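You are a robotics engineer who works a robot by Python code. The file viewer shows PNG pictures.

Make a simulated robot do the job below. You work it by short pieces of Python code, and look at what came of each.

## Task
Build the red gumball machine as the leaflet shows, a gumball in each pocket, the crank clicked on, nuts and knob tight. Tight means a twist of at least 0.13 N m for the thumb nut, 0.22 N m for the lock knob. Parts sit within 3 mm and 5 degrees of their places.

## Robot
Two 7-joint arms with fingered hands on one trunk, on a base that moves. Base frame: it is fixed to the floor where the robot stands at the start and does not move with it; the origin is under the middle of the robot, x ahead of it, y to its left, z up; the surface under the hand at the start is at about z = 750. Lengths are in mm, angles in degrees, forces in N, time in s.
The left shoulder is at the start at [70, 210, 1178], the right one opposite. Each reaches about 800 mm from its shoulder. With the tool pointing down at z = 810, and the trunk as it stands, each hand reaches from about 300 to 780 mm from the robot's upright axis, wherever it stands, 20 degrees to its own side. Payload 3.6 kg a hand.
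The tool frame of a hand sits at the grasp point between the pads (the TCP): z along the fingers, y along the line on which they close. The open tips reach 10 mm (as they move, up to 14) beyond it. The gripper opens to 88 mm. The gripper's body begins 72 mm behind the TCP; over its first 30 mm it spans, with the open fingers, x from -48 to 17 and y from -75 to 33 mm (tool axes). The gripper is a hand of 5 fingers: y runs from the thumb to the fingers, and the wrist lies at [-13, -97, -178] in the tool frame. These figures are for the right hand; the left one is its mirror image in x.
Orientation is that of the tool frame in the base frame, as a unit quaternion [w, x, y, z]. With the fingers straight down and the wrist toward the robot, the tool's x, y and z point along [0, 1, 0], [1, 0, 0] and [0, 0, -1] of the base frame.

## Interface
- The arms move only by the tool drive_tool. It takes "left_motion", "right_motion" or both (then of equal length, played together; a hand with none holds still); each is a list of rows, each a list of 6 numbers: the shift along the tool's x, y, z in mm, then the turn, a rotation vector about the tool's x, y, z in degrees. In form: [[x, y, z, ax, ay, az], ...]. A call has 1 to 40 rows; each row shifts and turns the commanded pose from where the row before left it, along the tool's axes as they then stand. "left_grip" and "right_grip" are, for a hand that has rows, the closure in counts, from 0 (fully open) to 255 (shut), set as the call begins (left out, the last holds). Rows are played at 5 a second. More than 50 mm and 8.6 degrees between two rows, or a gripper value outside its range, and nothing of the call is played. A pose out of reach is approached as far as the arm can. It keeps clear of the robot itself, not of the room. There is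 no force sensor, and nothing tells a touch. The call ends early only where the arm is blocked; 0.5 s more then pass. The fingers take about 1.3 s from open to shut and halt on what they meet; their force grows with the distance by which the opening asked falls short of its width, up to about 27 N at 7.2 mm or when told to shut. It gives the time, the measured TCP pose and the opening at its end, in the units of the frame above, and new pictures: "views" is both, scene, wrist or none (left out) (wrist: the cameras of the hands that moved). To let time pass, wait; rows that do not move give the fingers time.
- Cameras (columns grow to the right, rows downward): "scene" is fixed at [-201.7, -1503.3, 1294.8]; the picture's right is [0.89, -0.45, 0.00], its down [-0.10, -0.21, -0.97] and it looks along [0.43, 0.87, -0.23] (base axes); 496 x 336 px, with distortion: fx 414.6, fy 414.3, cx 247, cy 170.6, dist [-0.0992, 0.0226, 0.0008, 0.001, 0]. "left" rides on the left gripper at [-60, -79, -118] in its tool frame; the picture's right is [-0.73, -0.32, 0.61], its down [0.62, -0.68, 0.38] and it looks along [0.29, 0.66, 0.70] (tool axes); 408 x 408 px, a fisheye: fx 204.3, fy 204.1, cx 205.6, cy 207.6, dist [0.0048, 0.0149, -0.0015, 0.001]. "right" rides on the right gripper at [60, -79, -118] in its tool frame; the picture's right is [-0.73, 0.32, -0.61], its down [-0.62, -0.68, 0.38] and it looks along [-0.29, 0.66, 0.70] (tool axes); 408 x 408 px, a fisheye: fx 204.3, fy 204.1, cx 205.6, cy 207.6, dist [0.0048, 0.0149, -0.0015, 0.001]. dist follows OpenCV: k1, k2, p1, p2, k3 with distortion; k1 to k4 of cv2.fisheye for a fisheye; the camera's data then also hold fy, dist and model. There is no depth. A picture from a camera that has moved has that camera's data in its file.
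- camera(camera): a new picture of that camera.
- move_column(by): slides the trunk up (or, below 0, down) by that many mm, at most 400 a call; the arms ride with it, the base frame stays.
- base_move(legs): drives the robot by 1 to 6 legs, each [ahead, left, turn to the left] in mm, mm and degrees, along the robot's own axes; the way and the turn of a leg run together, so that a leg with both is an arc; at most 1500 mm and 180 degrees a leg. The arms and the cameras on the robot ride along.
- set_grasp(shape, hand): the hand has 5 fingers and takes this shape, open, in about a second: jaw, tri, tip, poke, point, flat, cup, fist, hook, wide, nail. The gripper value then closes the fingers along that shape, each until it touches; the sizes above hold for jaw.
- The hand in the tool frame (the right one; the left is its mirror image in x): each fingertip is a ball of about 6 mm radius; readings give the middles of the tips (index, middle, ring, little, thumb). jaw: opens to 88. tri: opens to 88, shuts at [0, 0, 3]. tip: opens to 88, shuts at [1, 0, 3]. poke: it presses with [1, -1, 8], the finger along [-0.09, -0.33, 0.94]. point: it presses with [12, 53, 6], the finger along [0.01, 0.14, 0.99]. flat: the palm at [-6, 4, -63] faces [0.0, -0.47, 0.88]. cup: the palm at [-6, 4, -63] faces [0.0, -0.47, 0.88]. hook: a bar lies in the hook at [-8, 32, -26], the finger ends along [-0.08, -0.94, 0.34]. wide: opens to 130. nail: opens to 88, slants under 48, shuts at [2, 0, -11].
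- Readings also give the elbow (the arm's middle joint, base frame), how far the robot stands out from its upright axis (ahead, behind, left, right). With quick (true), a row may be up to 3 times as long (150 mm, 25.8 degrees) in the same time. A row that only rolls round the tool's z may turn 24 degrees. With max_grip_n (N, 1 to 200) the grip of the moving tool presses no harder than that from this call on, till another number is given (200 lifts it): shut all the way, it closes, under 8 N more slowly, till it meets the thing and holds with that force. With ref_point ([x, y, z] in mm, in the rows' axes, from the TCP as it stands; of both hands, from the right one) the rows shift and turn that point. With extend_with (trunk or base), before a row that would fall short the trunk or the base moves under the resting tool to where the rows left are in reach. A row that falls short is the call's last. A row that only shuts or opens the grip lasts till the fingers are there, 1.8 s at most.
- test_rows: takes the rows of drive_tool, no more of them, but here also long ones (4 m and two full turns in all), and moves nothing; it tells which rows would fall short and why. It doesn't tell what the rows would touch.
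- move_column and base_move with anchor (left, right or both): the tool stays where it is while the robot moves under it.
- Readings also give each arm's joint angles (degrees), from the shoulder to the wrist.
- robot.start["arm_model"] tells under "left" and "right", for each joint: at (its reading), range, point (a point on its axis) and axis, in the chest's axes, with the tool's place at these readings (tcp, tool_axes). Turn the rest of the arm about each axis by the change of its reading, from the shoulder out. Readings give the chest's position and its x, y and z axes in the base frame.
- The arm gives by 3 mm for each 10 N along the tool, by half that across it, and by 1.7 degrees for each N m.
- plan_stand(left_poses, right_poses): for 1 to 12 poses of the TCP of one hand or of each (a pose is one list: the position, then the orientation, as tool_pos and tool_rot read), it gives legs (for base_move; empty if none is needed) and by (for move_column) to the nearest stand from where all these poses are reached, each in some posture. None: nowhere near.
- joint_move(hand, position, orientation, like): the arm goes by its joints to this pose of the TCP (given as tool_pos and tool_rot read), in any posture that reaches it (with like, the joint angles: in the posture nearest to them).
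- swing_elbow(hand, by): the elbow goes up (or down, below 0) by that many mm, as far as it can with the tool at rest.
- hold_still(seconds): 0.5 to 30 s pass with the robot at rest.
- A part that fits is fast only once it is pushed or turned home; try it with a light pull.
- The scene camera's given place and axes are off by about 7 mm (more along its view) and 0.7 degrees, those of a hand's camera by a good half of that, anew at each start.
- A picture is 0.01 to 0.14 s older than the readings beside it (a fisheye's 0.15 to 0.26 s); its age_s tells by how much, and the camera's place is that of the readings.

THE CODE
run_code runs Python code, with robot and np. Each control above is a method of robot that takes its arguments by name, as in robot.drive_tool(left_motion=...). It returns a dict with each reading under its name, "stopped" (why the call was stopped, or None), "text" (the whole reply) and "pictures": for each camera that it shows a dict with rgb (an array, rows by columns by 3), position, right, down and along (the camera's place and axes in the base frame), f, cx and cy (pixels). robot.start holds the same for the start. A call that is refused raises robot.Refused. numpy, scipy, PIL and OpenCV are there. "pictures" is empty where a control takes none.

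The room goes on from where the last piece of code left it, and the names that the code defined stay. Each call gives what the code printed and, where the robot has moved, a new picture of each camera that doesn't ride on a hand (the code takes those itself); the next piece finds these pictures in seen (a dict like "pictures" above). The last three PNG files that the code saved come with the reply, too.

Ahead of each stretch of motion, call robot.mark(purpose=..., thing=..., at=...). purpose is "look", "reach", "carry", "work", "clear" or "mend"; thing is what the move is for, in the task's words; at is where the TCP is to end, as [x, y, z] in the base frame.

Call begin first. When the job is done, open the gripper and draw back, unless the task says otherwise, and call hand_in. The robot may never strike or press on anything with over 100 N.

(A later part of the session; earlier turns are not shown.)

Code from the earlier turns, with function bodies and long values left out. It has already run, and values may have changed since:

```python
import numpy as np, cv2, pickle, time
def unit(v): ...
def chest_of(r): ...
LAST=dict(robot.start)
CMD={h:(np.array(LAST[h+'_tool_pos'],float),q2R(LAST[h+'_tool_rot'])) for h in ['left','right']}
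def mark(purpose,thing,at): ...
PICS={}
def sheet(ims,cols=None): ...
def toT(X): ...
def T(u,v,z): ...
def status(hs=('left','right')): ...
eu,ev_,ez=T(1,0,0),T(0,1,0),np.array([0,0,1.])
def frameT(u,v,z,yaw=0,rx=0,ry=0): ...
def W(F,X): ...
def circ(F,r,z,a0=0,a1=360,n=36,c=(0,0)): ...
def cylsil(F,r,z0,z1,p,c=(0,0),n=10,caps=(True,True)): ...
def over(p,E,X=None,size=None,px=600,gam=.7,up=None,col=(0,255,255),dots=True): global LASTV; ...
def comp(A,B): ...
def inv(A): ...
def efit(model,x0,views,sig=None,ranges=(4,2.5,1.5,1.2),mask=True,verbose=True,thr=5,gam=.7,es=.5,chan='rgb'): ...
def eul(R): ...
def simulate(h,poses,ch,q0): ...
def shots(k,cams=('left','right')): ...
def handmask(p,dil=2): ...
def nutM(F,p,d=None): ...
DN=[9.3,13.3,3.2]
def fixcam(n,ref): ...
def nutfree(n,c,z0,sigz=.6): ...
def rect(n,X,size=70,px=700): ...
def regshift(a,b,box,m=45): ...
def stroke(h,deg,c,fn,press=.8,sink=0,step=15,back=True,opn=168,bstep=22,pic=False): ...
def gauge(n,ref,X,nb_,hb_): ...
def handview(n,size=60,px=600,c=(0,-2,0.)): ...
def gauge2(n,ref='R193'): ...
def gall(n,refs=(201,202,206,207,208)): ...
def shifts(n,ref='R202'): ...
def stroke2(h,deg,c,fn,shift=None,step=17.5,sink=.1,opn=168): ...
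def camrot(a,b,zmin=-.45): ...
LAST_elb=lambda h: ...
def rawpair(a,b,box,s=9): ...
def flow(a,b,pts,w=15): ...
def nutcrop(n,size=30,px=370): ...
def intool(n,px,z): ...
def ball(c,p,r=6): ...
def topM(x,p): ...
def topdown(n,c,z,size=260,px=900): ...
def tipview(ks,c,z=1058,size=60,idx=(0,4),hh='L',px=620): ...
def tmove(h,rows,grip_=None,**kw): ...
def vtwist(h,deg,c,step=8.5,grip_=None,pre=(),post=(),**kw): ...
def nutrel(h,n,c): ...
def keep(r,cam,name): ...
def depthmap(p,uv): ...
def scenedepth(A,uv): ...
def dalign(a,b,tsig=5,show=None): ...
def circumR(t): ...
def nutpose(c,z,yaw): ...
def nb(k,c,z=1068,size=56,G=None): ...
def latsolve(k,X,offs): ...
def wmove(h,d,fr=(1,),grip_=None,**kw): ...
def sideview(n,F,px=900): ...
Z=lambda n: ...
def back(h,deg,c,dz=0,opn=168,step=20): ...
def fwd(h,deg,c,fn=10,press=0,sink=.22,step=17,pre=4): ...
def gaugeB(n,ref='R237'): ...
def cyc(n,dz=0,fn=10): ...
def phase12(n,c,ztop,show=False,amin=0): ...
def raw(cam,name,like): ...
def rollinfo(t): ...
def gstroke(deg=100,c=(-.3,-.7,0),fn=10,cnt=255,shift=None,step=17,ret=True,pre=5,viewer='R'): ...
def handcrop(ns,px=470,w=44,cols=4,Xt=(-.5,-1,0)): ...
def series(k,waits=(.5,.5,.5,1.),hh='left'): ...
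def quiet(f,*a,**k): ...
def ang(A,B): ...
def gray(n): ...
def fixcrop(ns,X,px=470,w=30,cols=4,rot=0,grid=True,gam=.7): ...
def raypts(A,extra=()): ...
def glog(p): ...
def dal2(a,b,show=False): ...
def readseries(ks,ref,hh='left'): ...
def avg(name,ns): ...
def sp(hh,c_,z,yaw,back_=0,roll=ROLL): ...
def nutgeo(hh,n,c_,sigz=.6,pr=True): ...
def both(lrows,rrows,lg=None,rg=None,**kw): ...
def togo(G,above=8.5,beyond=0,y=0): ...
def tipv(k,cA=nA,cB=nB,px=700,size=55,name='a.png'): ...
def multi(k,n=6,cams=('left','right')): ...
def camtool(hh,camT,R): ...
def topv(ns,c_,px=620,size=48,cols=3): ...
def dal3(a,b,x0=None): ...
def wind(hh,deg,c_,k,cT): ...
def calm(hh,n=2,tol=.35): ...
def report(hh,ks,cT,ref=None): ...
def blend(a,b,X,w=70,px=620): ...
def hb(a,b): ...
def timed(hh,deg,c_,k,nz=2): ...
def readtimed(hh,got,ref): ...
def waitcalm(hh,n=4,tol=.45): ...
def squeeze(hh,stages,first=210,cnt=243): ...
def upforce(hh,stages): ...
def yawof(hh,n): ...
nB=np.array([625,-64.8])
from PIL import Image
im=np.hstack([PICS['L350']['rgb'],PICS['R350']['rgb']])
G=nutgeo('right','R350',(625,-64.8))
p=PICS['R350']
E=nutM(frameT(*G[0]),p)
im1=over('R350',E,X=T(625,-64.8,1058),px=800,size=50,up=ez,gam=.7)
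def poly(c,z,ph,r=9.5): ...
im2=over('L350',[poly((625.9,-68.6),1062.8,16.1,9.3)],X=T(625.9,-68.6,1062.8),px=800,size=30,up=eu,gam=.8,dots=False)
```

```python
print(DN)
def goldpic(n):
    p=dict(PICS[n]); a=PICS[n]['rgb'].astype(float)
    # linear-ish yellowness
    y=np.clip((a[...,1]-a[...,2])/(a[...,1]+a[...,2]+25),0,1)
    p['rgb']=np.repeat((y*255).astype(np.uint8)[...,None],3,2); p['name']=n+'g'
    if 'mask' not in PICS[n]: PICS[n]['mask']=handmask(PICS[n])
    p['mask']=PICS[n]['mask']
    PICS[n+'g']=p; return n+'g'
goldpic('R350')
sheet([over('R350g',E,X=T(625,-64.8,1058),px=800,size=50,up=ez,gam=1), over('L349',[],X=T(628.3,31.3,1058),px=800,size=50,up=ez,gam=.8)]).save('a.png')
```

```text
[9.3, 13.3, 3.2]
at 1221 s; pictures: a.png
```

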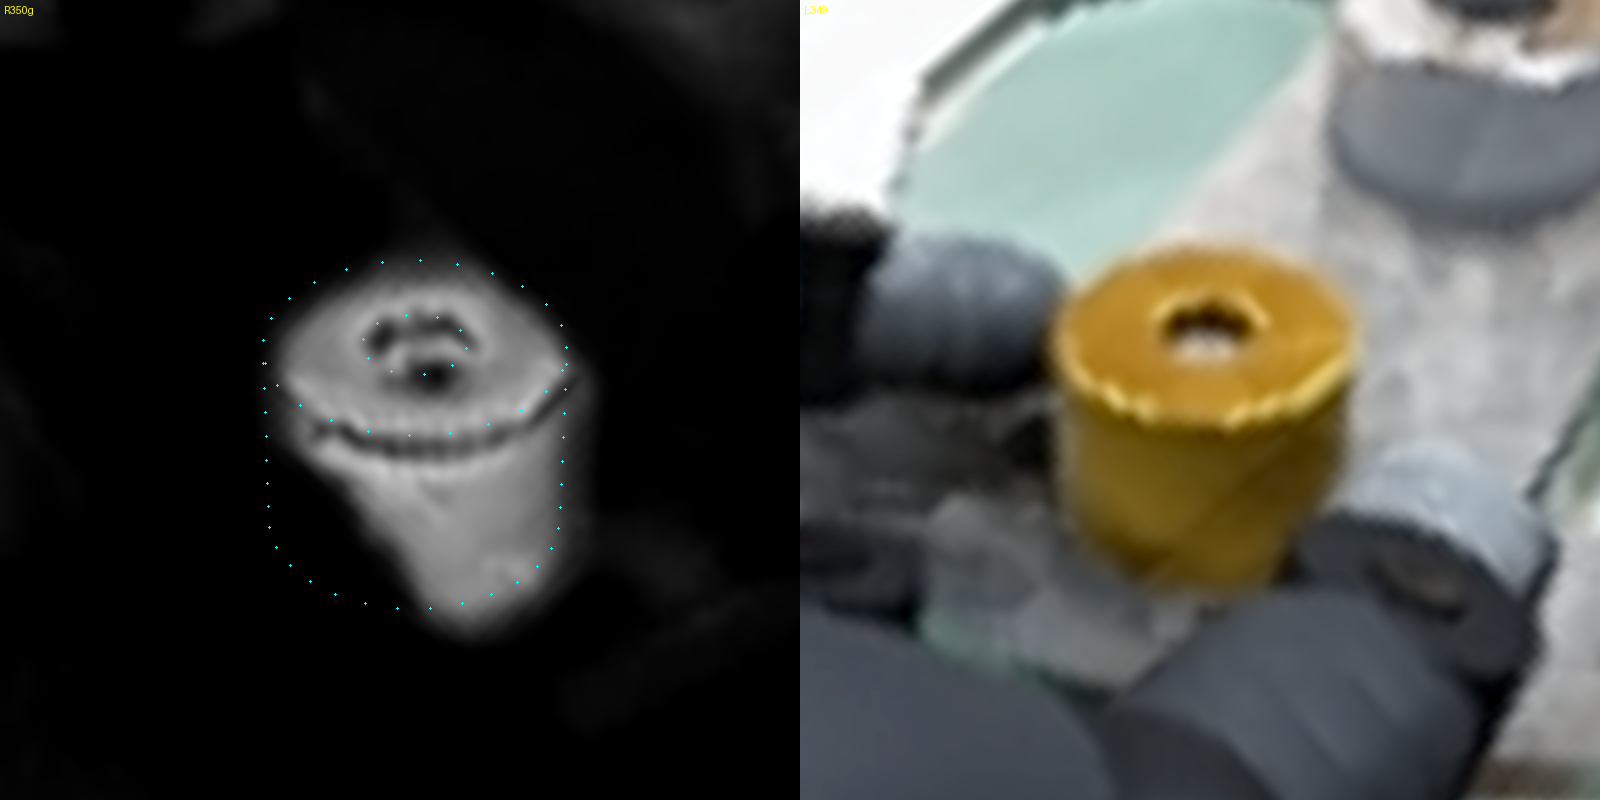

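```python
def nutS(F,p):
    r,h,rb=DN
    return cylsil(F,r,0,h,p,n=7,caps=(True,True))
def nutfitG(n,c,z0=1049.5,sigz=.6):
    g=goldpic(n)
    x=efit(lambda x,p:nutS(frameT(*x),p),[c[0],c[1],z0],[g],sig=(2,2,sigz),ranges=(3,2,1.5,1.2),verbose=False,gam=1)
    return x,comp(inv(PICS[n]['toolb']),frameT(*x))[0]
x,g=nutfitG('R350',(625,-67)); print(x,g)
pR=PICS['R350']; pL=PICS['L350']
print(pR.keys())
tipw=W(pR['toolb'],np.array(pR['tips'])[0]); print(toT(tipw))
def ballsil(X,r,p,n=24):
    d=unit(X-p['position']); e1=unit(np.cross(d,ez+.1*eu)); e2=np.cross(d,e1); a=np.linspace(0,2*np.pi,n)
    return X+r*(np.cos(a)[:,None]*e1+np.sin(a)[:,None]*e2)
sheet([over('R350',nutS(frameT(*x),pR)+[circ(frameT(*x),3.2,13.3,n=10)],X=T(625,-64.8,1058),px=800,size=50,up=ez,gam=.7), over('L350',[ballsil(tipw,6,pL)],X=tipw,px=800,size=40,up=eu,gam=.8)]).save('a.png')
```

```text
[ 624.273  -67.892 1049.336] [-10.555  -2.474  18.644]
dict_keys(['position', 'right', 'down', 'along', 'f', 'cx', 'cy', 'fy', 'dist', 'model', 'age_s', 'rgb', 'cam', 'tool', 'cmd', 'q', 'tips', 'name', 'raw', 'd', 'tool0', 'toolb', 'mask'])
[ 650.053  -76.291 1064.337]
at 1221 s; pictures: a.png
```

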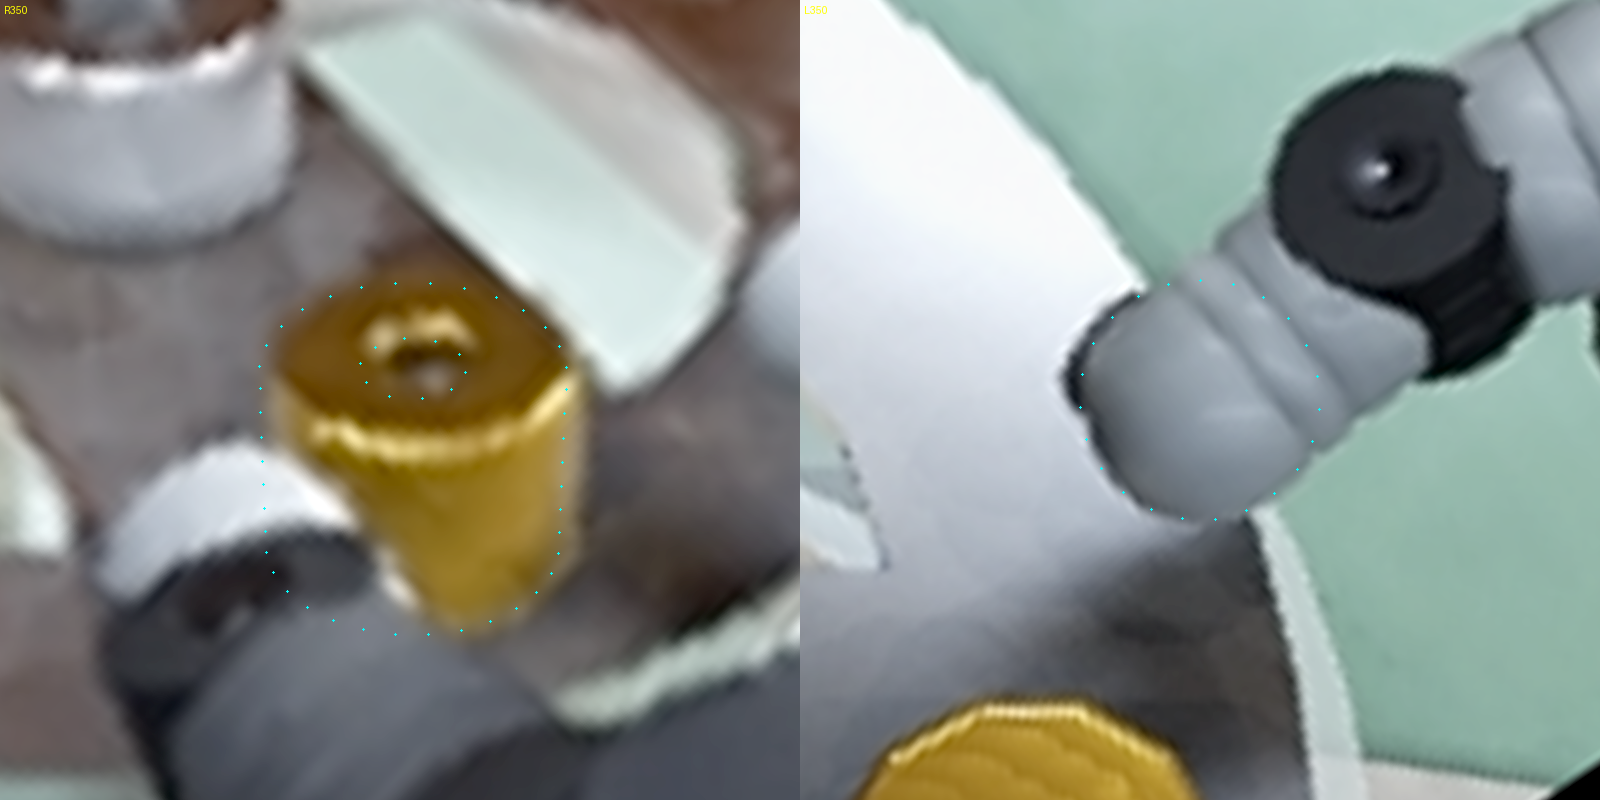

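```python
ims=[]
for z in (1049.5,1048.8):
    F=frameT(625.9,-68.6,z)
    ims.append(over('R350',nutS(F,pR)+[circ(F,3.2,13.3,n=10),circ(F,9.3,13.3,n=24)],X=T(625,-66.8,1057),px=800,size=40,up=ez,gam=.7))
    print(comp(inv(pR['toolb']),F)[0])
sheet(ims).save('a.png'); print(toT(pR['position']))
```

```text
[-10.682  -0.965  17.705]
[-11.348  -0.963  17.921]
[ 560.662 -187.596 1159.397]
at 1221 s; pictures: a.png
```

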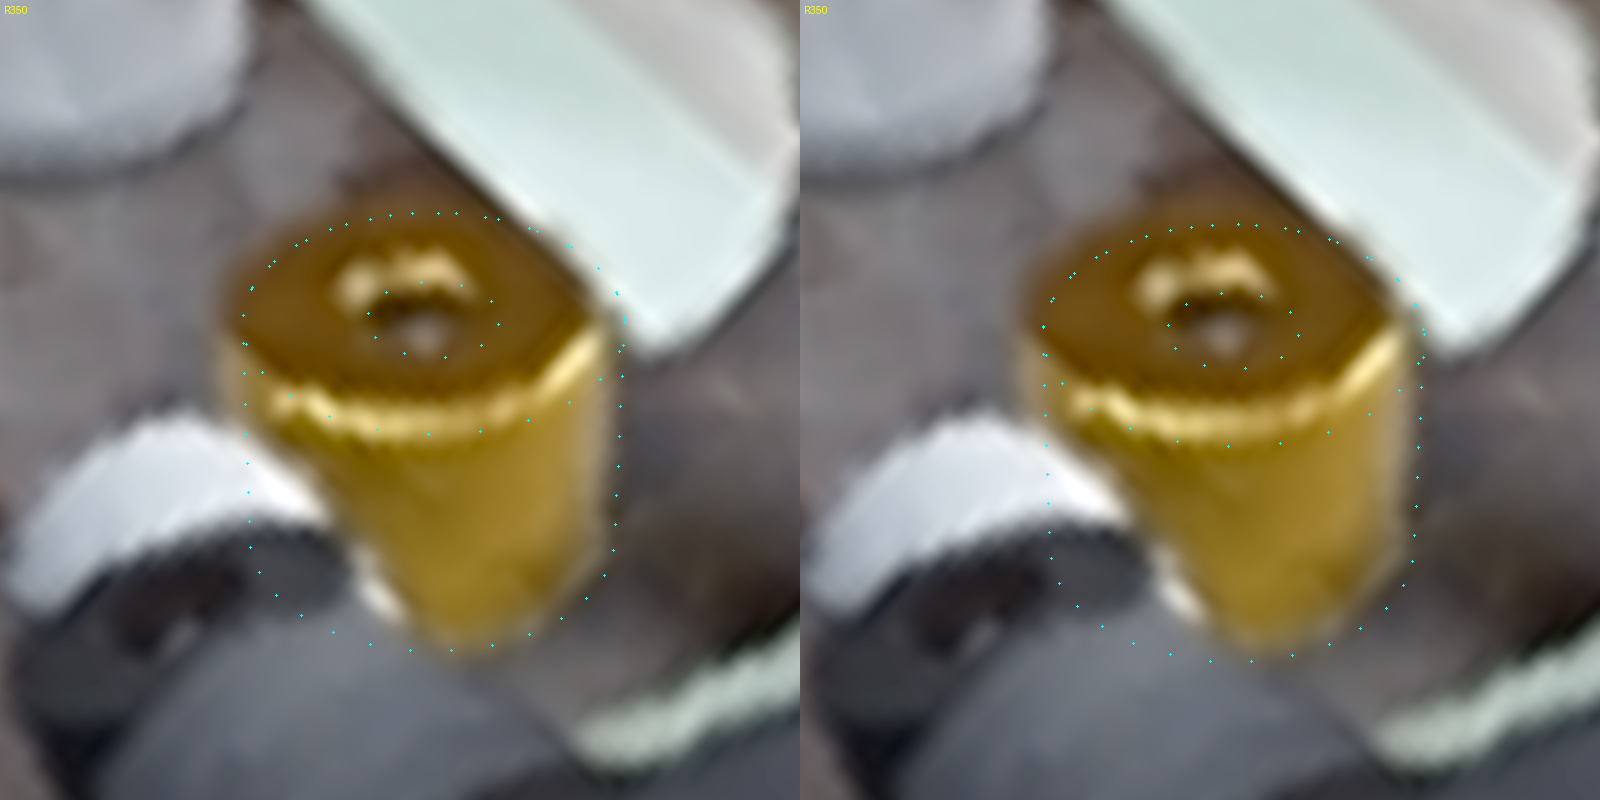

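```python
def geoFrom(hh,n,g):
    R=PICS[n]['toolb'][1]; dn=R.T@np.array([0,0,-1.]); fw=unit(np.array([0,0,1.])-dn*dn[2])
    t=np.array([-.5 if hh=='left' else .5,0,2.8]); d=np.array(g)-t
    print('tips above base %.1f, axis beyond tips %.1f, y %.1f'%(d@dn,d@fw,d[1]))
    return None,np.array(g),dn,fw,d
G=geoFrom('right','R350',(-10.4,-1.5,18.0))
mv=togo(G,7.5,.4,-.5); print(mv)
dn=G[2]
hh='right'
mark('reach','thumb nut',CMD[hh][0]+CMD[hh][1]@mv)
tmove(hh,[[*(mv*f),*(dn*.5*f)] for f in (.45,.35,.2)]+Z(1),186,max_grip_n=23)
shots(351)
print(phase12('L351',(625.9,-68.6),1062.8), yawof(hh,'R351'))
pR=PICS['R351']; pL=PICS['L351']
x,g=nutfitG('R351',(625.2,-68.3),1049.8); print(x,g); geoFrom(hh,'R351',g)
F=frameT(625.2,-68.3,1049.8); geoFrom(hh,'R351',comp(inv(pR['toolb']),F)[0])
tw=[W(pR['toolb'],np.array(pR['tips'])[i]) for i in (0,4)]
sheet([over('R351',nutS(F,pR)+[circ(F,3.2,13.3,n=10)],X=T(625,-68,1058),px=800,size=50,up=ez,gam=.7), over('L351',[ballsil(t,6,pL) for t in tw],X=T(627,-68.6,1060),px=800,size=60,up=eu,gam=.8)]).save('a.png')
```

```text
tips above base 15.1, axis beyond tips 11.1, y -1.5
[-3.883 -0.986 12.507]
right eul [ 7.1 72.2  0.5] err tool [ 1.2  0.8 -1.7] rot [0.19 0.16 0.11] gap 22.9 t 1222.4 [ 29.  40. -68. 102.  73.  -3.  48.] 
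   tips [[1.0, 18.0, 4.3], [-7.1, -3.0, -38.9], [0.4, -19.4, 2.2]]
(16.1, 0.146, 0.069, array([625.9, -68.6])) 7.64734372650937
[ 625.168  -68.324 1049.795] [-6.922 -0.413  5.715]
tips above base 8.0, axis beyond tips 0.5, y -0.4
tips above base 8.0, axis beyond tips 0.5, y -0.4
at 1223 s; pictures: scene, a.png
```

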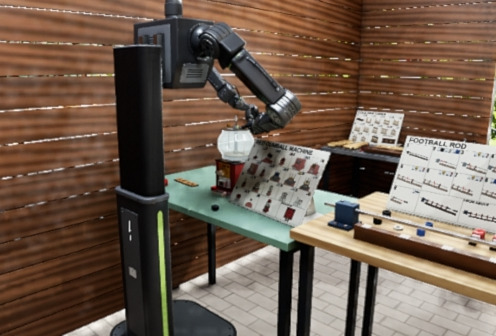

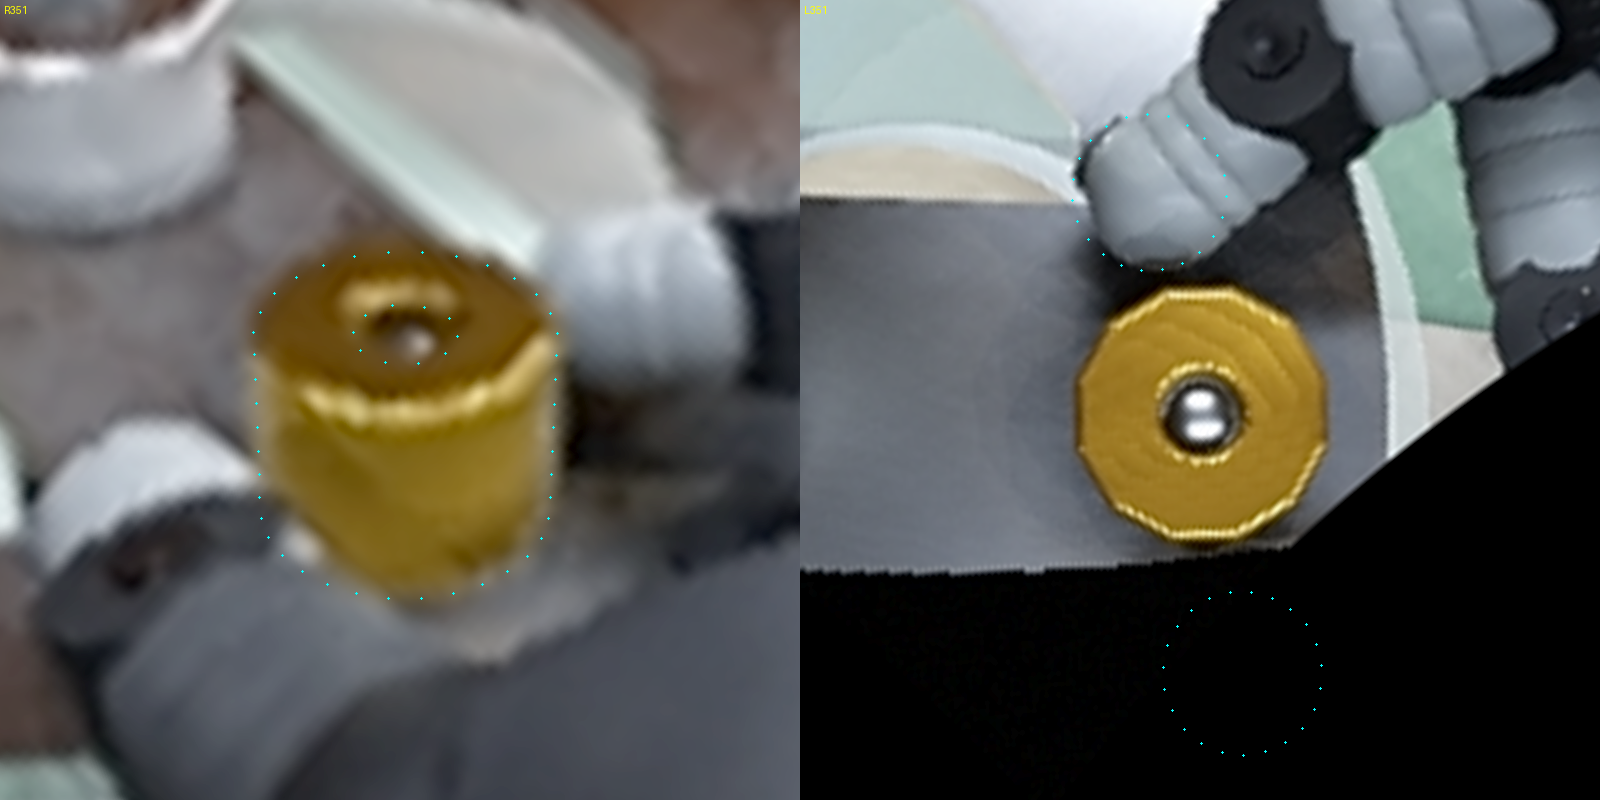

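```python
print(np.array(PICS['R351']['tips'])[[0,1,4]].tolist(), LAST['right_finger_gap'], np.array(LAST['right_fingertips'])[[0,4]].tolist())
for k in range(340,350):
    n='L%d'%k
    if n in PICS: print(n,np.array(PICS[n]['tips'])[[0,4]].tolist(), round(yawof('left',n),1), rollinfo(PICS[n]['tips']))
handcrop(['L347','L348','L349'],px=500,cols=3).save('a.png')
handcrop(['R350','R351'],px=500,cols=3,Xt=(.5,-1,0)).save('b.png')
```

```text
[[1.0, 18.0, 4.3], [-7.1, -3.0, -38.9], [0.4, -19.4, 2.2]] 23.3 [[1.0, 18.0, 4.3], [0.4, -19.4, 2.2]]
L340 [[-0.8, 20.9, 4.0], [0.1, -20.5, 3.1]] -2.0 ('nut [-27.5  -0.4] R 34.2 V 74 thumb -54', np.float64(74.15743546244616), np.float64(-53.935613842581745))
L341 [[-1.6, 11.6, 2.2], [-0.2, -12.6, 1.9]] -2.0 ('nut [-4.  -0.7] R 12.5 V 55 thumb -18', np.float64(54.87618886613705), np.float64(-17.709724523862747))
L344 [[0.4, 16.6, 2.7], [-0.6, -17.1, 2.4]] -2.0 ('nut [-15.3   0.2] R 22.7 V 70 thumb -40', np.float64(69.78086858979069), np.float64(-40.3549215741084))
L345 [[0.4, 16.6, 2.7], [0.1, -17.7, 2.1]] -5.3 ('nut [-16.9  -0.4] R 24.2 V 70 thumb -44', np.float64(69.7597127412367), np.float64(-44.49888351112071))
L346 [[-0.8, 10.6, 3.3], [-1.2, -12.7, 2.9]] -5.3 ('nut [-5.1 -1. ] R 12.3 V 58 thumb -18', np.float64(58.41637371259574), np.float64(-18.434948822921996))
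L347 [[-0.8, 10.6, 3.3], [-0.4, -13.1, 2.1]] -11.3 ('nut [-5.6 -1.3] R 12.9 V 58 thumb -24', np.float64(58.439515789659445), np.float64(-23.782030423221357))
L348 [[-0.8, 10.6, 3.3], [-1.7, -12.7, 2.4]] -15.5 ('nut [-4.9 -0.9] R 12.2 V 58 thumb -15', np.float64(58.34449292752596), np.float64(-15.172915345525269))
L349 [[0.4, 17.0, 2.6], [0.6, -18.9, 2.2]] -15.8 ('nut [-16.  -1.] R 24.4 V 70 thumb -43', np.float64(69.70186447516697), np.float64(-42.842049547842436))
at 1223 s; pictures: a.png, b.png
```

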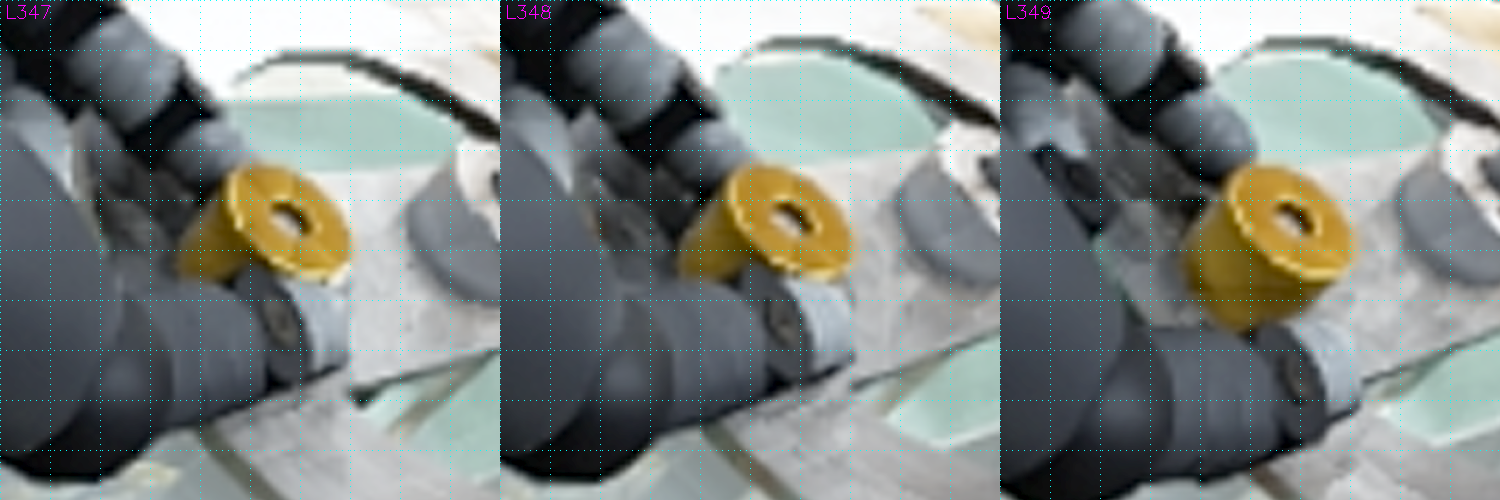

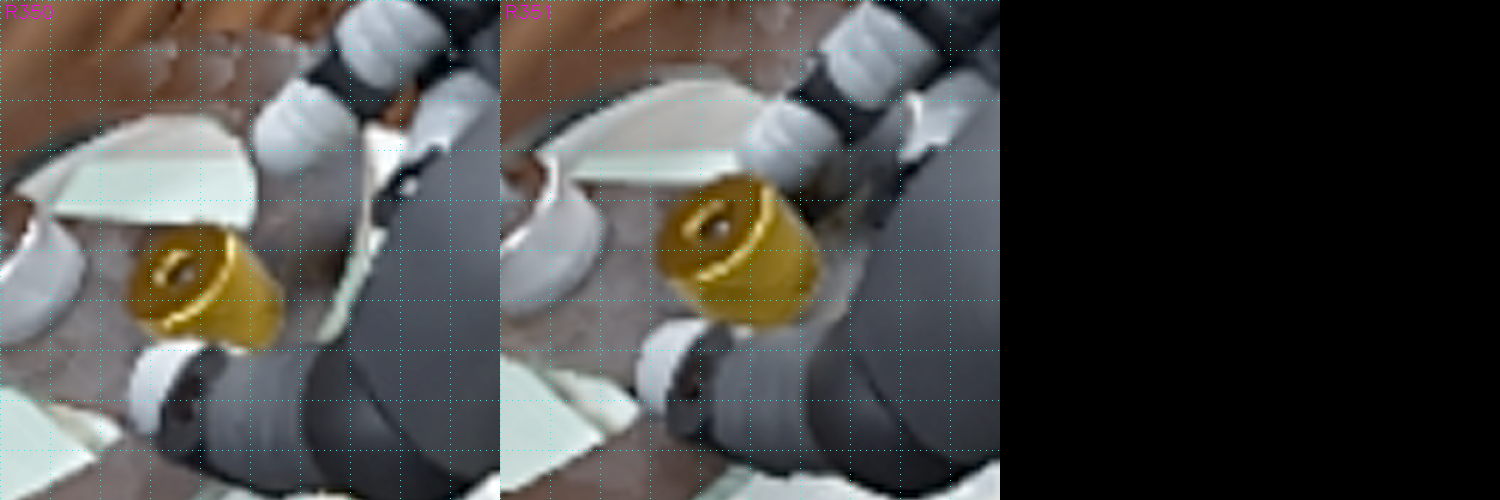

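```python
mark('work','thumb nut',CMD[hh][0])
mv=dn*.5+np.array([0,.5,0])
quiet(tmove,hh,[[*mv,0,0,0]]+Z(1),192)
ok=squeeze(hh,(7,12,18),cnt=248); print(ok)
shots(352)
print(phase12('L352',(625.9,-68.6),1062.8), yawof(hh,'R352'), np.array(PICS['R352']['tips'])[[0,4]].tolist())
readseries(['352'],'351',hh)
def look2(k,c=(625.9,-68.6)):
    return sheet([over('R%s'%k,[],X=T(c[0],c[1],1058),px=700,size=50,up=ez,gam=.7), over('L%s'%k,[],X=T(c[0]+2,c[1],1060),px=700,size=50,up=eu,gam=.8)])
look2(352).save('a.png')
```

```text
gaps [17.0, 17.0] true 14.7
   gaps [14.0, 14.0] true 12.9
   gaps [13.6, 12.8, 12.8] true 13.0
   gaps [12.3, 11.9] true 12.3
True
(15.7, 0.113, 0.062, array([625.9, -68.6])) 7.730892217206646 [[0.9, 12.6, 3.2], [0.1, -11.7, 2.3]]
352 t -1.0 yaw 0.065(0.003) other -0.002 -> 0.040 Nm rot tool [ 0.08 -0.02] TCP [-0.    0.09  0.13] other [ 0.07  0.15 -0.03] | nut [6.2 0.3] R 13.4 V -62 thumb 27
at 1229 s; pictures: scene, a.png
```

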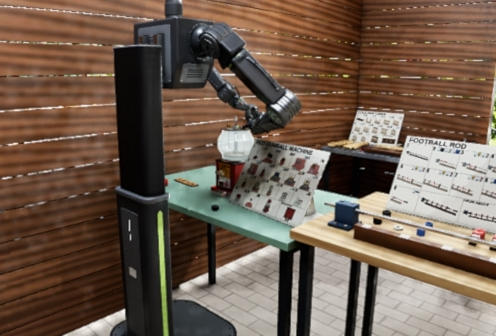

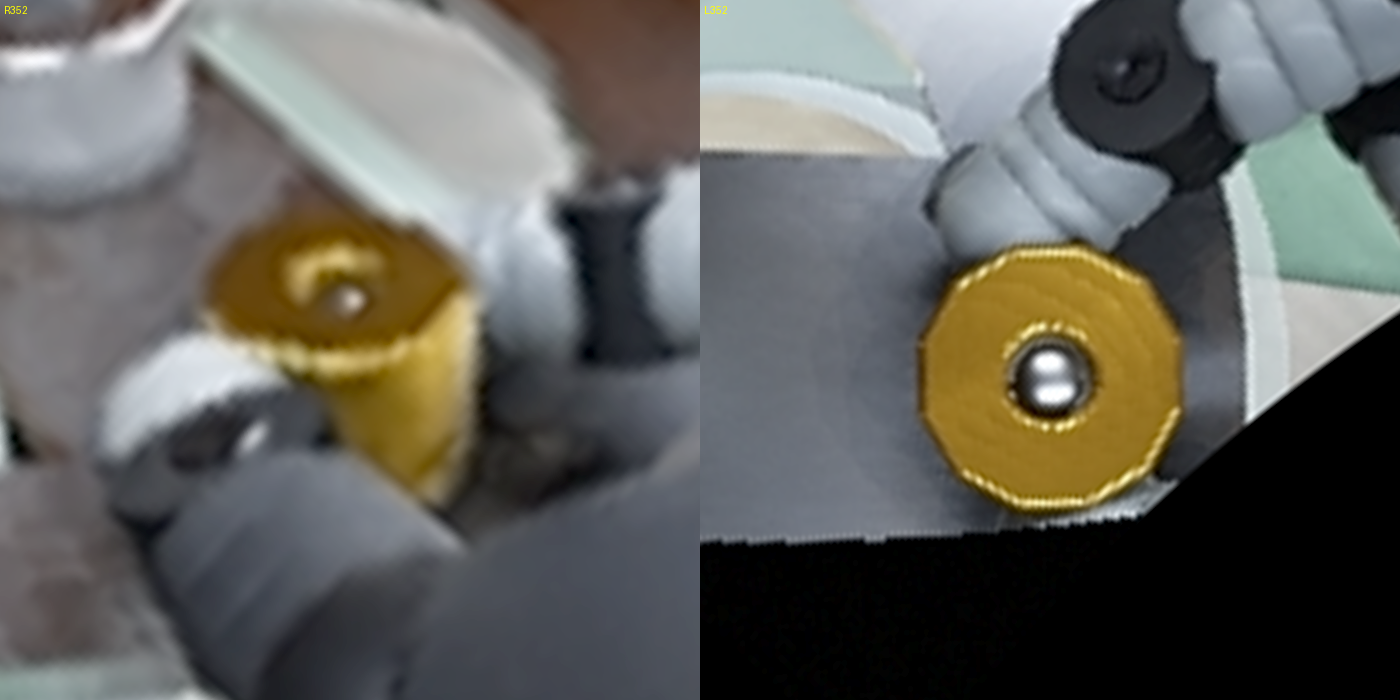

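```python
CB=(-6.6,-.3,5.3)
quiet(vtwist,hh,6,CB,3); ok=waitcalm(hh); print(ok)
if not ok: quiet(tmove,hh,Z(1),190)
shots(353)
print(phase12('L353',(625.9,-68.6),1062.8), yawof(hh,'R353'), np.array(PICS['R353']['tips'])[[0,4]].tolist())
readseries(['353'],'352',hh)
look2(353).save('a.png')
```

```text
gaps [11.6, 11.4] true 12.6
True
(15.4, 0.114, 0.066, array([626. , -66.4])) 1.6832740799997046 [[1.4, 11.3, 3.7], [-0.5, -13.2, 2.0]]
353 t -1.0 yaw -0.653(0.008) other 0.001 -> -0.384 Nm rot tool [-0.68  0.76] TCP [-0.44  2.61  7.35] other [-0.25 -0.22 -0.73] | nut [ 6.8 -1.4] R 13.9 V -58 thumb 32
at 1231 s; pictures: scene, a.png
```

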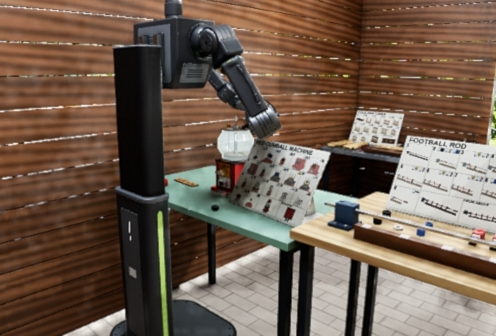

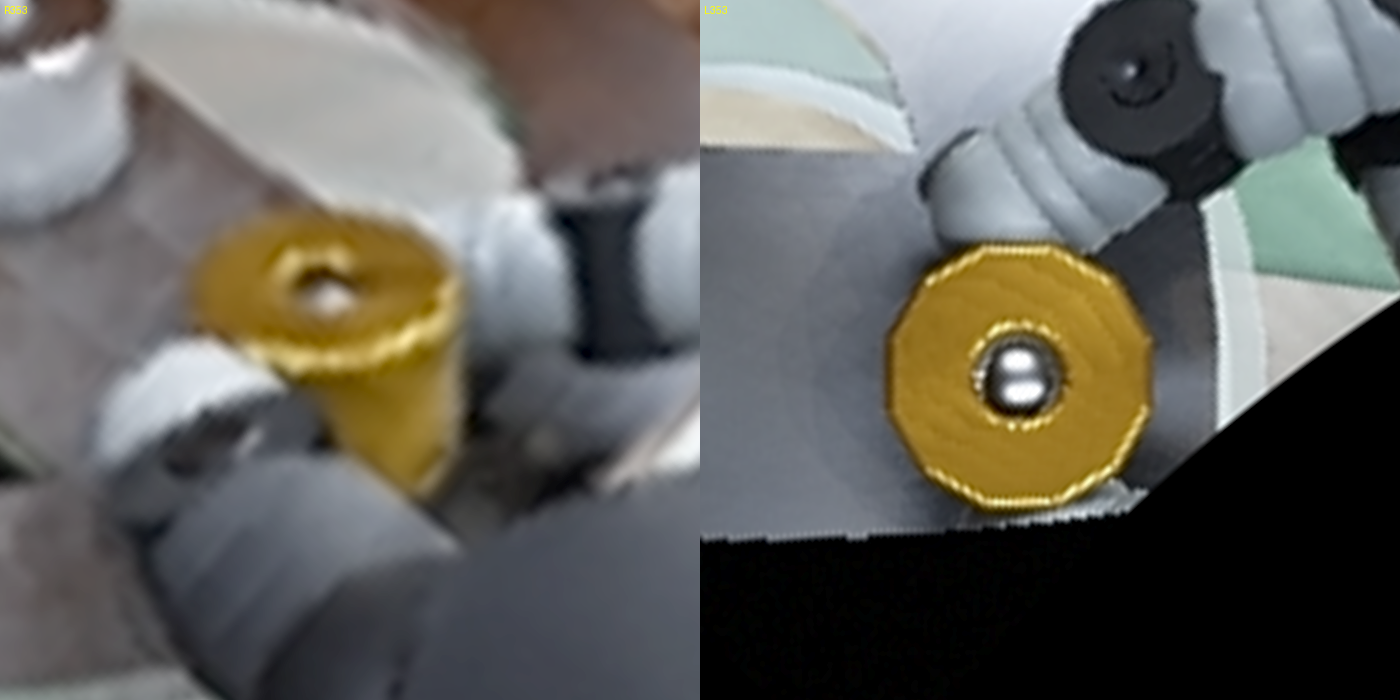

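```python
status()
for k in (350,351,352,353): print(k,np.round(PICS['R%d'%k]['q']), toT(PICS['R%d'%k]['toolb'][0]).round(1), toT(PICS['R%d'%k]['cmd'][0]).round(1), eul(PICS['R%d'%k]['toolb'][1]).round(2))
im=np.hstack([PICS['L353']['rgb'],PICS['R353']['rgb']])
Image.fromarray(im).resize((1632,816),Image.LANCZOS).save('a.png')
```

```text
left T [ 737.275  -31.197 1061.5  ] errT [ 1.977 -0.08   0.154] rerr [0.276 0.314 0.107] gap 25.6 
   q [96.4, 23.6, -136.4, 105.4, 10.1, -50.2, 119.6] elbowT [ 542.789  220.352 1411.5  ]
right T [ 625.089  -72.094 1058.5  ] errT [ 0.088 -1.753  1.305] rerr [-0.122  0.114  0.214] gap 11.4 
   q [11.0, 32.2, -47.1, 104.8, 54.2, -13.7, 53.6] elbowT [ 325.353 -451.184 1137.2  ]
t 1230.7 chestT [ 186.75   -96.048 1398.9  ] stopped None
350 [ 35.  43. -76. 102.  66.   1.  59.] [ 628.8  -81.9 1065.1] [ 627.3  -80.8 1065.3] [ 7.57 72.04  0.63]
351 [ 29.  40. -68. 102.  73.  -3.  48.] [ 626.1  -71.5 1058.1] [ 624.8  -70.4 1057.7] [ 6.91 72.1   0.78]
352 [ 29.  40. -69. 102.  73.  -3.  48.] [ 626.2  -71.4 1058. ] [ 625.3  -70.3 1057.2] [ 6.68 72.1   1.1 ]
353 [ 11.  32. -47. 105.  54. -14.  54.] [ 625.4  -71.4 1057.9] [ 625.   -70.3 1057.2] [ 1.42 71.88  0.28]
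at 1231 s; pictures: a.png
```

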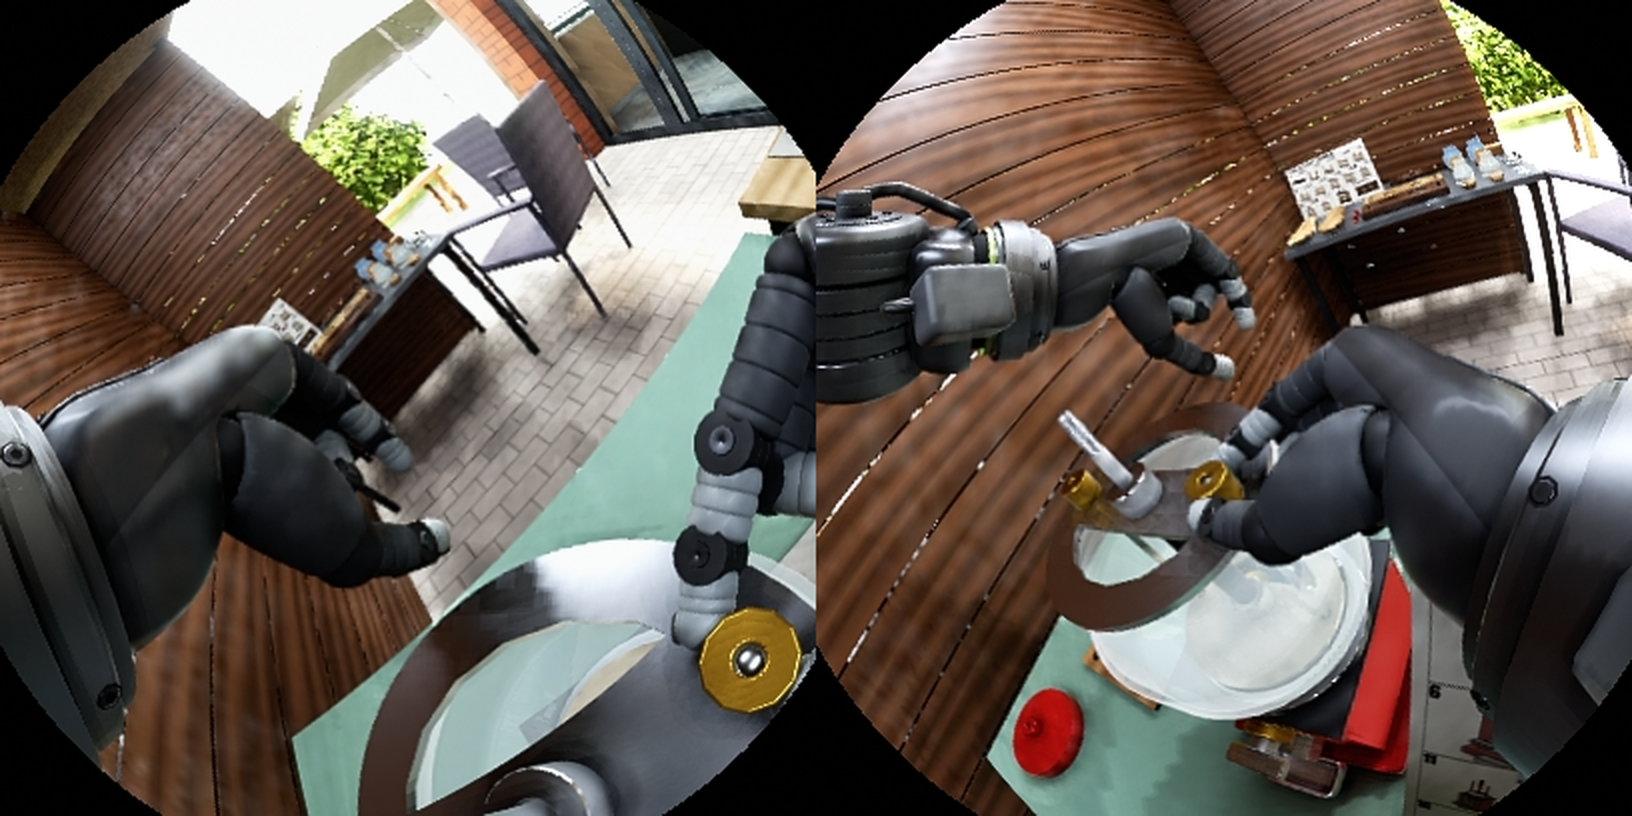

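```python
ok=upforce(hh,(23,)); print(ok)
if ok:
    quiet(vtwist,hh,4.5,CB,2.3); ok=waitcalm(hh); print(ok)
if not ok: quiet(tmove,hh,Z(1),190)
shots(354)
print(phase12('L354',(626,-66.4),1062.8), yawof(hh,'R354'), np.array(PICS['R354']['tips'])[[0,4]].tolist(), np.round(PICS['R354']['q']))
look2(354).save('a.png')
```

```text
gaps [10.1, 10.1] true 11.2
True
   gaps [10.1, 10.1] true 11.1
True
(15.6, 0.115, 0.061, array([625. , -66.6])) -2.9868473438914696 [[0.8, 10.1, 3.1], [1.0, -13.0, 2.6]] [  4.  27. -39. 107.  45. -17.  56.]
at 1233 s; pictures: scene, a.png
```

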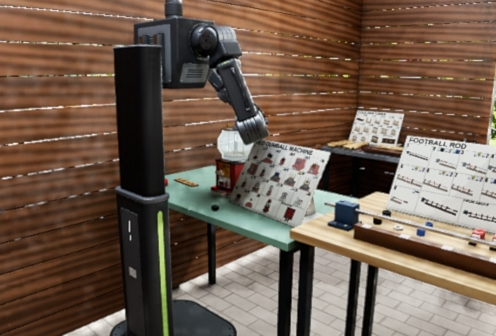

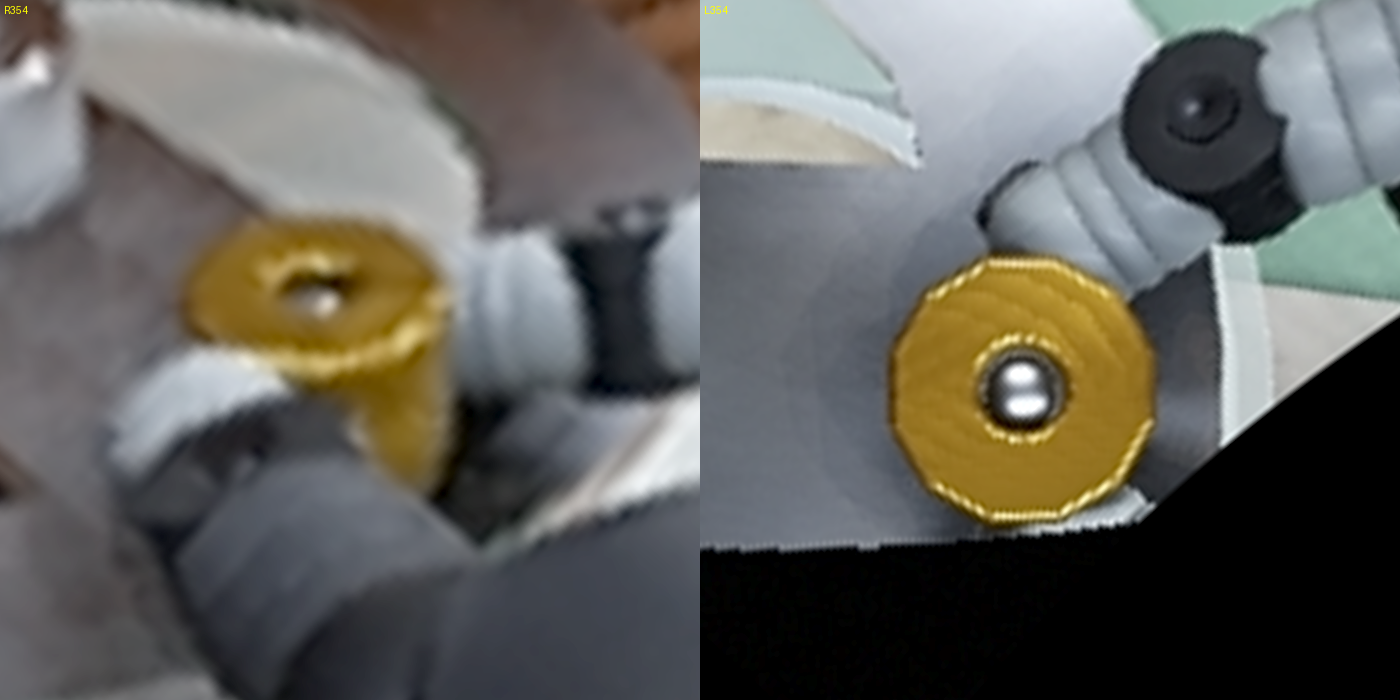

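```python
quiet(tmove,hh,Z(1),190)
shots(355)
print(phase12('L355',(625.5,-66.6),1062.8), yawof(hh,'R355'), np.array(PICS['R355']['tips'])[[0,4]].tolist(), np.round(PICS['R355']['q']))
readseries(['354'],'355',hh)
look2(355).save('a.png')
```

```text
(15.1, 0.13, 0.072, array([625.1, -66.1])) -2.9599516004235675 [[1.5, 17.8, 4.3], [-0.3, -17.7, 3.7]] [  4.  27. -39. 107.  45. -17.  56.]
354 t -1.0 yaw 0.029(0.003) other 0.003 -> 0.015 Nm rot tool [0.01 0.04] TCP [ 0.11  0.08 -1.64] other [-0.31  0.19 -0.75] | nut [ 5.4 -1.4] R 12.4 V -58 thumb 21
at 1236 s; pictures: scene, a.png
```

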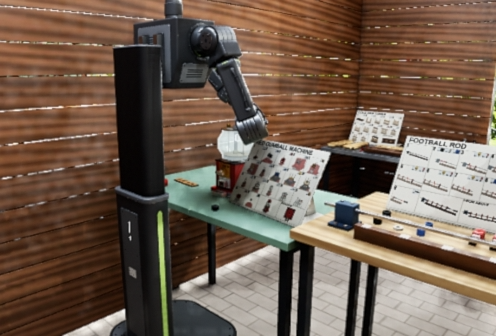

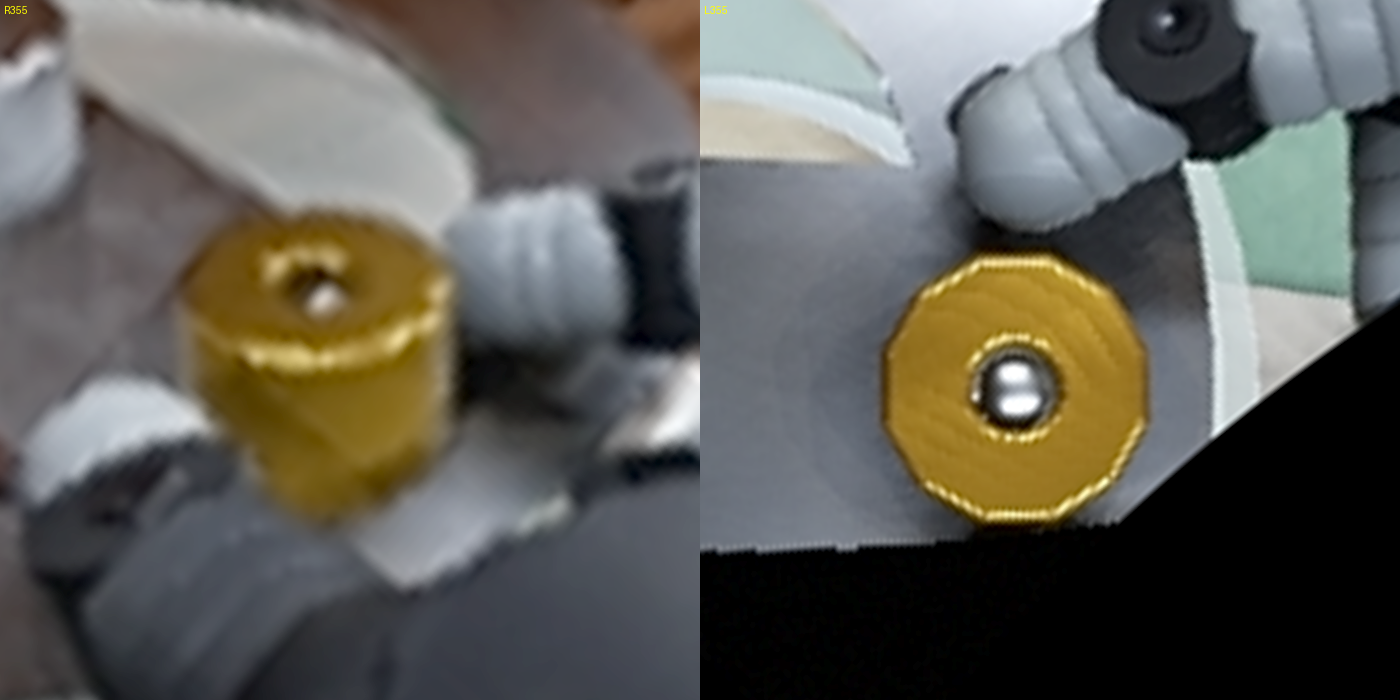

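```python
ch=chest_of(LAST); q0=np.array(LAST['right_joint angles'],float)
cB=(625.1,-66.1)
np.set_printoptions(linewidth=170)
for ys in (np.arange(-3,40,5.),np.arange(-3,-70,-5.)):
    S=simulate('right',[sp('right',cB,1057.5,y,3) for y in ys],ch,q0)
    print(np.c_[ys,S].round(1))
```

```text
[[  -3.     3.5   26.2  -38.7  106.8   44.2  -18.    56.4    0.   294.  -425.9 1117.1]
 [   2.    11.8   32.4  -47.7  104.5   54.8  -13.6   53.4    0.3  328.4 -453.  1137.6]
 [   7.    25.4   38.7  -63.8  101.8   71.1   -5.5   47.2    0.1  375.3 -478.6 1173. ]
 [  12.    53.2   41.4  -98.8   98.7   75.2   12.5   59.7    0.   450.9 -488.1 1245.3]
 [  17.    63.5   38.6 -111.4   95.3   64.4   19.1   76.2    0.2  479.  -477.3 1274.2]
 [  22.    70.3   35.1 -120.2   91.5   57.4   25.2   87.1    0.1  499.1 -462.8 1295. ]
 [  27.    74.8   31.3 -126.5   87.5   52.2   31.1   95.2    0.1  514.1 -446.7 1309.6]
 [  32.    77.3   27.9 -130.5   83.1   46.8   36.6  102.2    0.   524.3 -431.3 1317.9]
 [  37.    78.4   24.8 -132.9   78.3   41.6   42.   108.2    0.   531.6 -416.6 1321.4]]
[[  -3.     3.5   26.2  -38.7  106.8   44.2  -18.    56.4    0.   294.  -425.9 1117.1]
 [  -8.    -2.8   19.9  -32.6  108.8   35.3  -20.8   58.1    0.1  264.1 -396.8 1104. ]
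 [ -13.    -7.9   13.6  -28.1  110.4   27.6  -22.4   58.8    0.   237.7 -365.8 1096.7]
 [ -18.   -12.4    7.2  -24.8  111.5   20.7  -22.9   58.9    0.   214.3 -333.3 1094.3]
 [ -23.   -16.3    0.7  -22.1  112.2   14.3  -22.4   58.5    0.   193.8 -299.7 1096.7]
 [ -28.   -19.8   -5.8  -20.1  112.5    8.2  -21.    58.1    0.   176.5 -266.1 1103.5]
 [ -33.   -23.   -12.   -18.7  112.3    1.5  -18.6   58.8    0.   162.9 -234.3 1113.7]
 [ -38.   -25.7  -17.5  -18.   111.7   -7.8  -15.5   63.1    0.1  153.2 -206.4 1125.8]
 [ -43.   -27.5  -20.8  -18.8  110.6  -28.7  -13.    81.1    0.1  147.6 -189.6 1134.8]
 [ -48.   -27.8  -21.2  -21.4  109.1  -60.3  -14.9  112.4    0.1  146.2 -186.4 1136.9]
 [ -53.   -27.5  -21.3  -24.2  107.2  -80.6  -20.4  132.9    0.   147.4 -184.9 1137.1]
 [ -58.   -26.6  -21.3  -26.9  104.9  -91.1  -27.5  144.     0.2  151.2 -183.7 1136.1]
 [ -63.   -25.1  -21.3  -29.6  102.3  -96.6  -35.3  150.4    0.1  157.7 -182.5 1134.2]
 [ -68.   -23.   -21.3  -32.1   99.3  -99.4  -43.6  154.6    0.   166.9 -181.4 1131.6]]
at 1236 s; pictures: none, as the robot has not moved
```

```python
pR=PICS['R355']; pL=PICS['L355']
x,g=nutfitG('R355',(625,-66.1),1049.8); print(x,g); geoFrom(hh,'R355',g)
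G0=nutgeo('right','R355',(625,-66.1))
F=frameT(625.1,-66.1,1049.8); geoFrom(hh,'R355',comp(inv(pR['toolb']),F)[0])
tw=[W(pR['toolb'],np.array(pR['tips'])[i]) for i in (0,4)]
sheet([over('R355',nutS(frameT(*x),pR)+[circ(frameT(*x),3.2,13.3,n=10)],X=T(625,-66,1058),px=800,size=40,up=ez,gam=.7), over('L355',[ballsil(t,6,pL) for t in tw]+[ballsil(W(pR['toolb'],np.array([.5,17.8,2.8])),6,pL,60)],X=T(632,-66.6,1060),px=800,size=45,up=eu,gam=.8)]).save('a.png')
```

```text
[ 624.467  -66.845 1049.673] [-5.585 -1.398  6.261]
tips above base 6.9, axis beyond tips 1.4, y -1.4
R355 nut [ 625.5  -66.4 1049.6] in tool [-5.5 -0.4  6.7] tips above base 7.0, axis beyond tips 1.9, y -0.4
tips above base 6.7, axis beyond tips 2.2, y -0.8
at 1236 s; pictures: a.png
```

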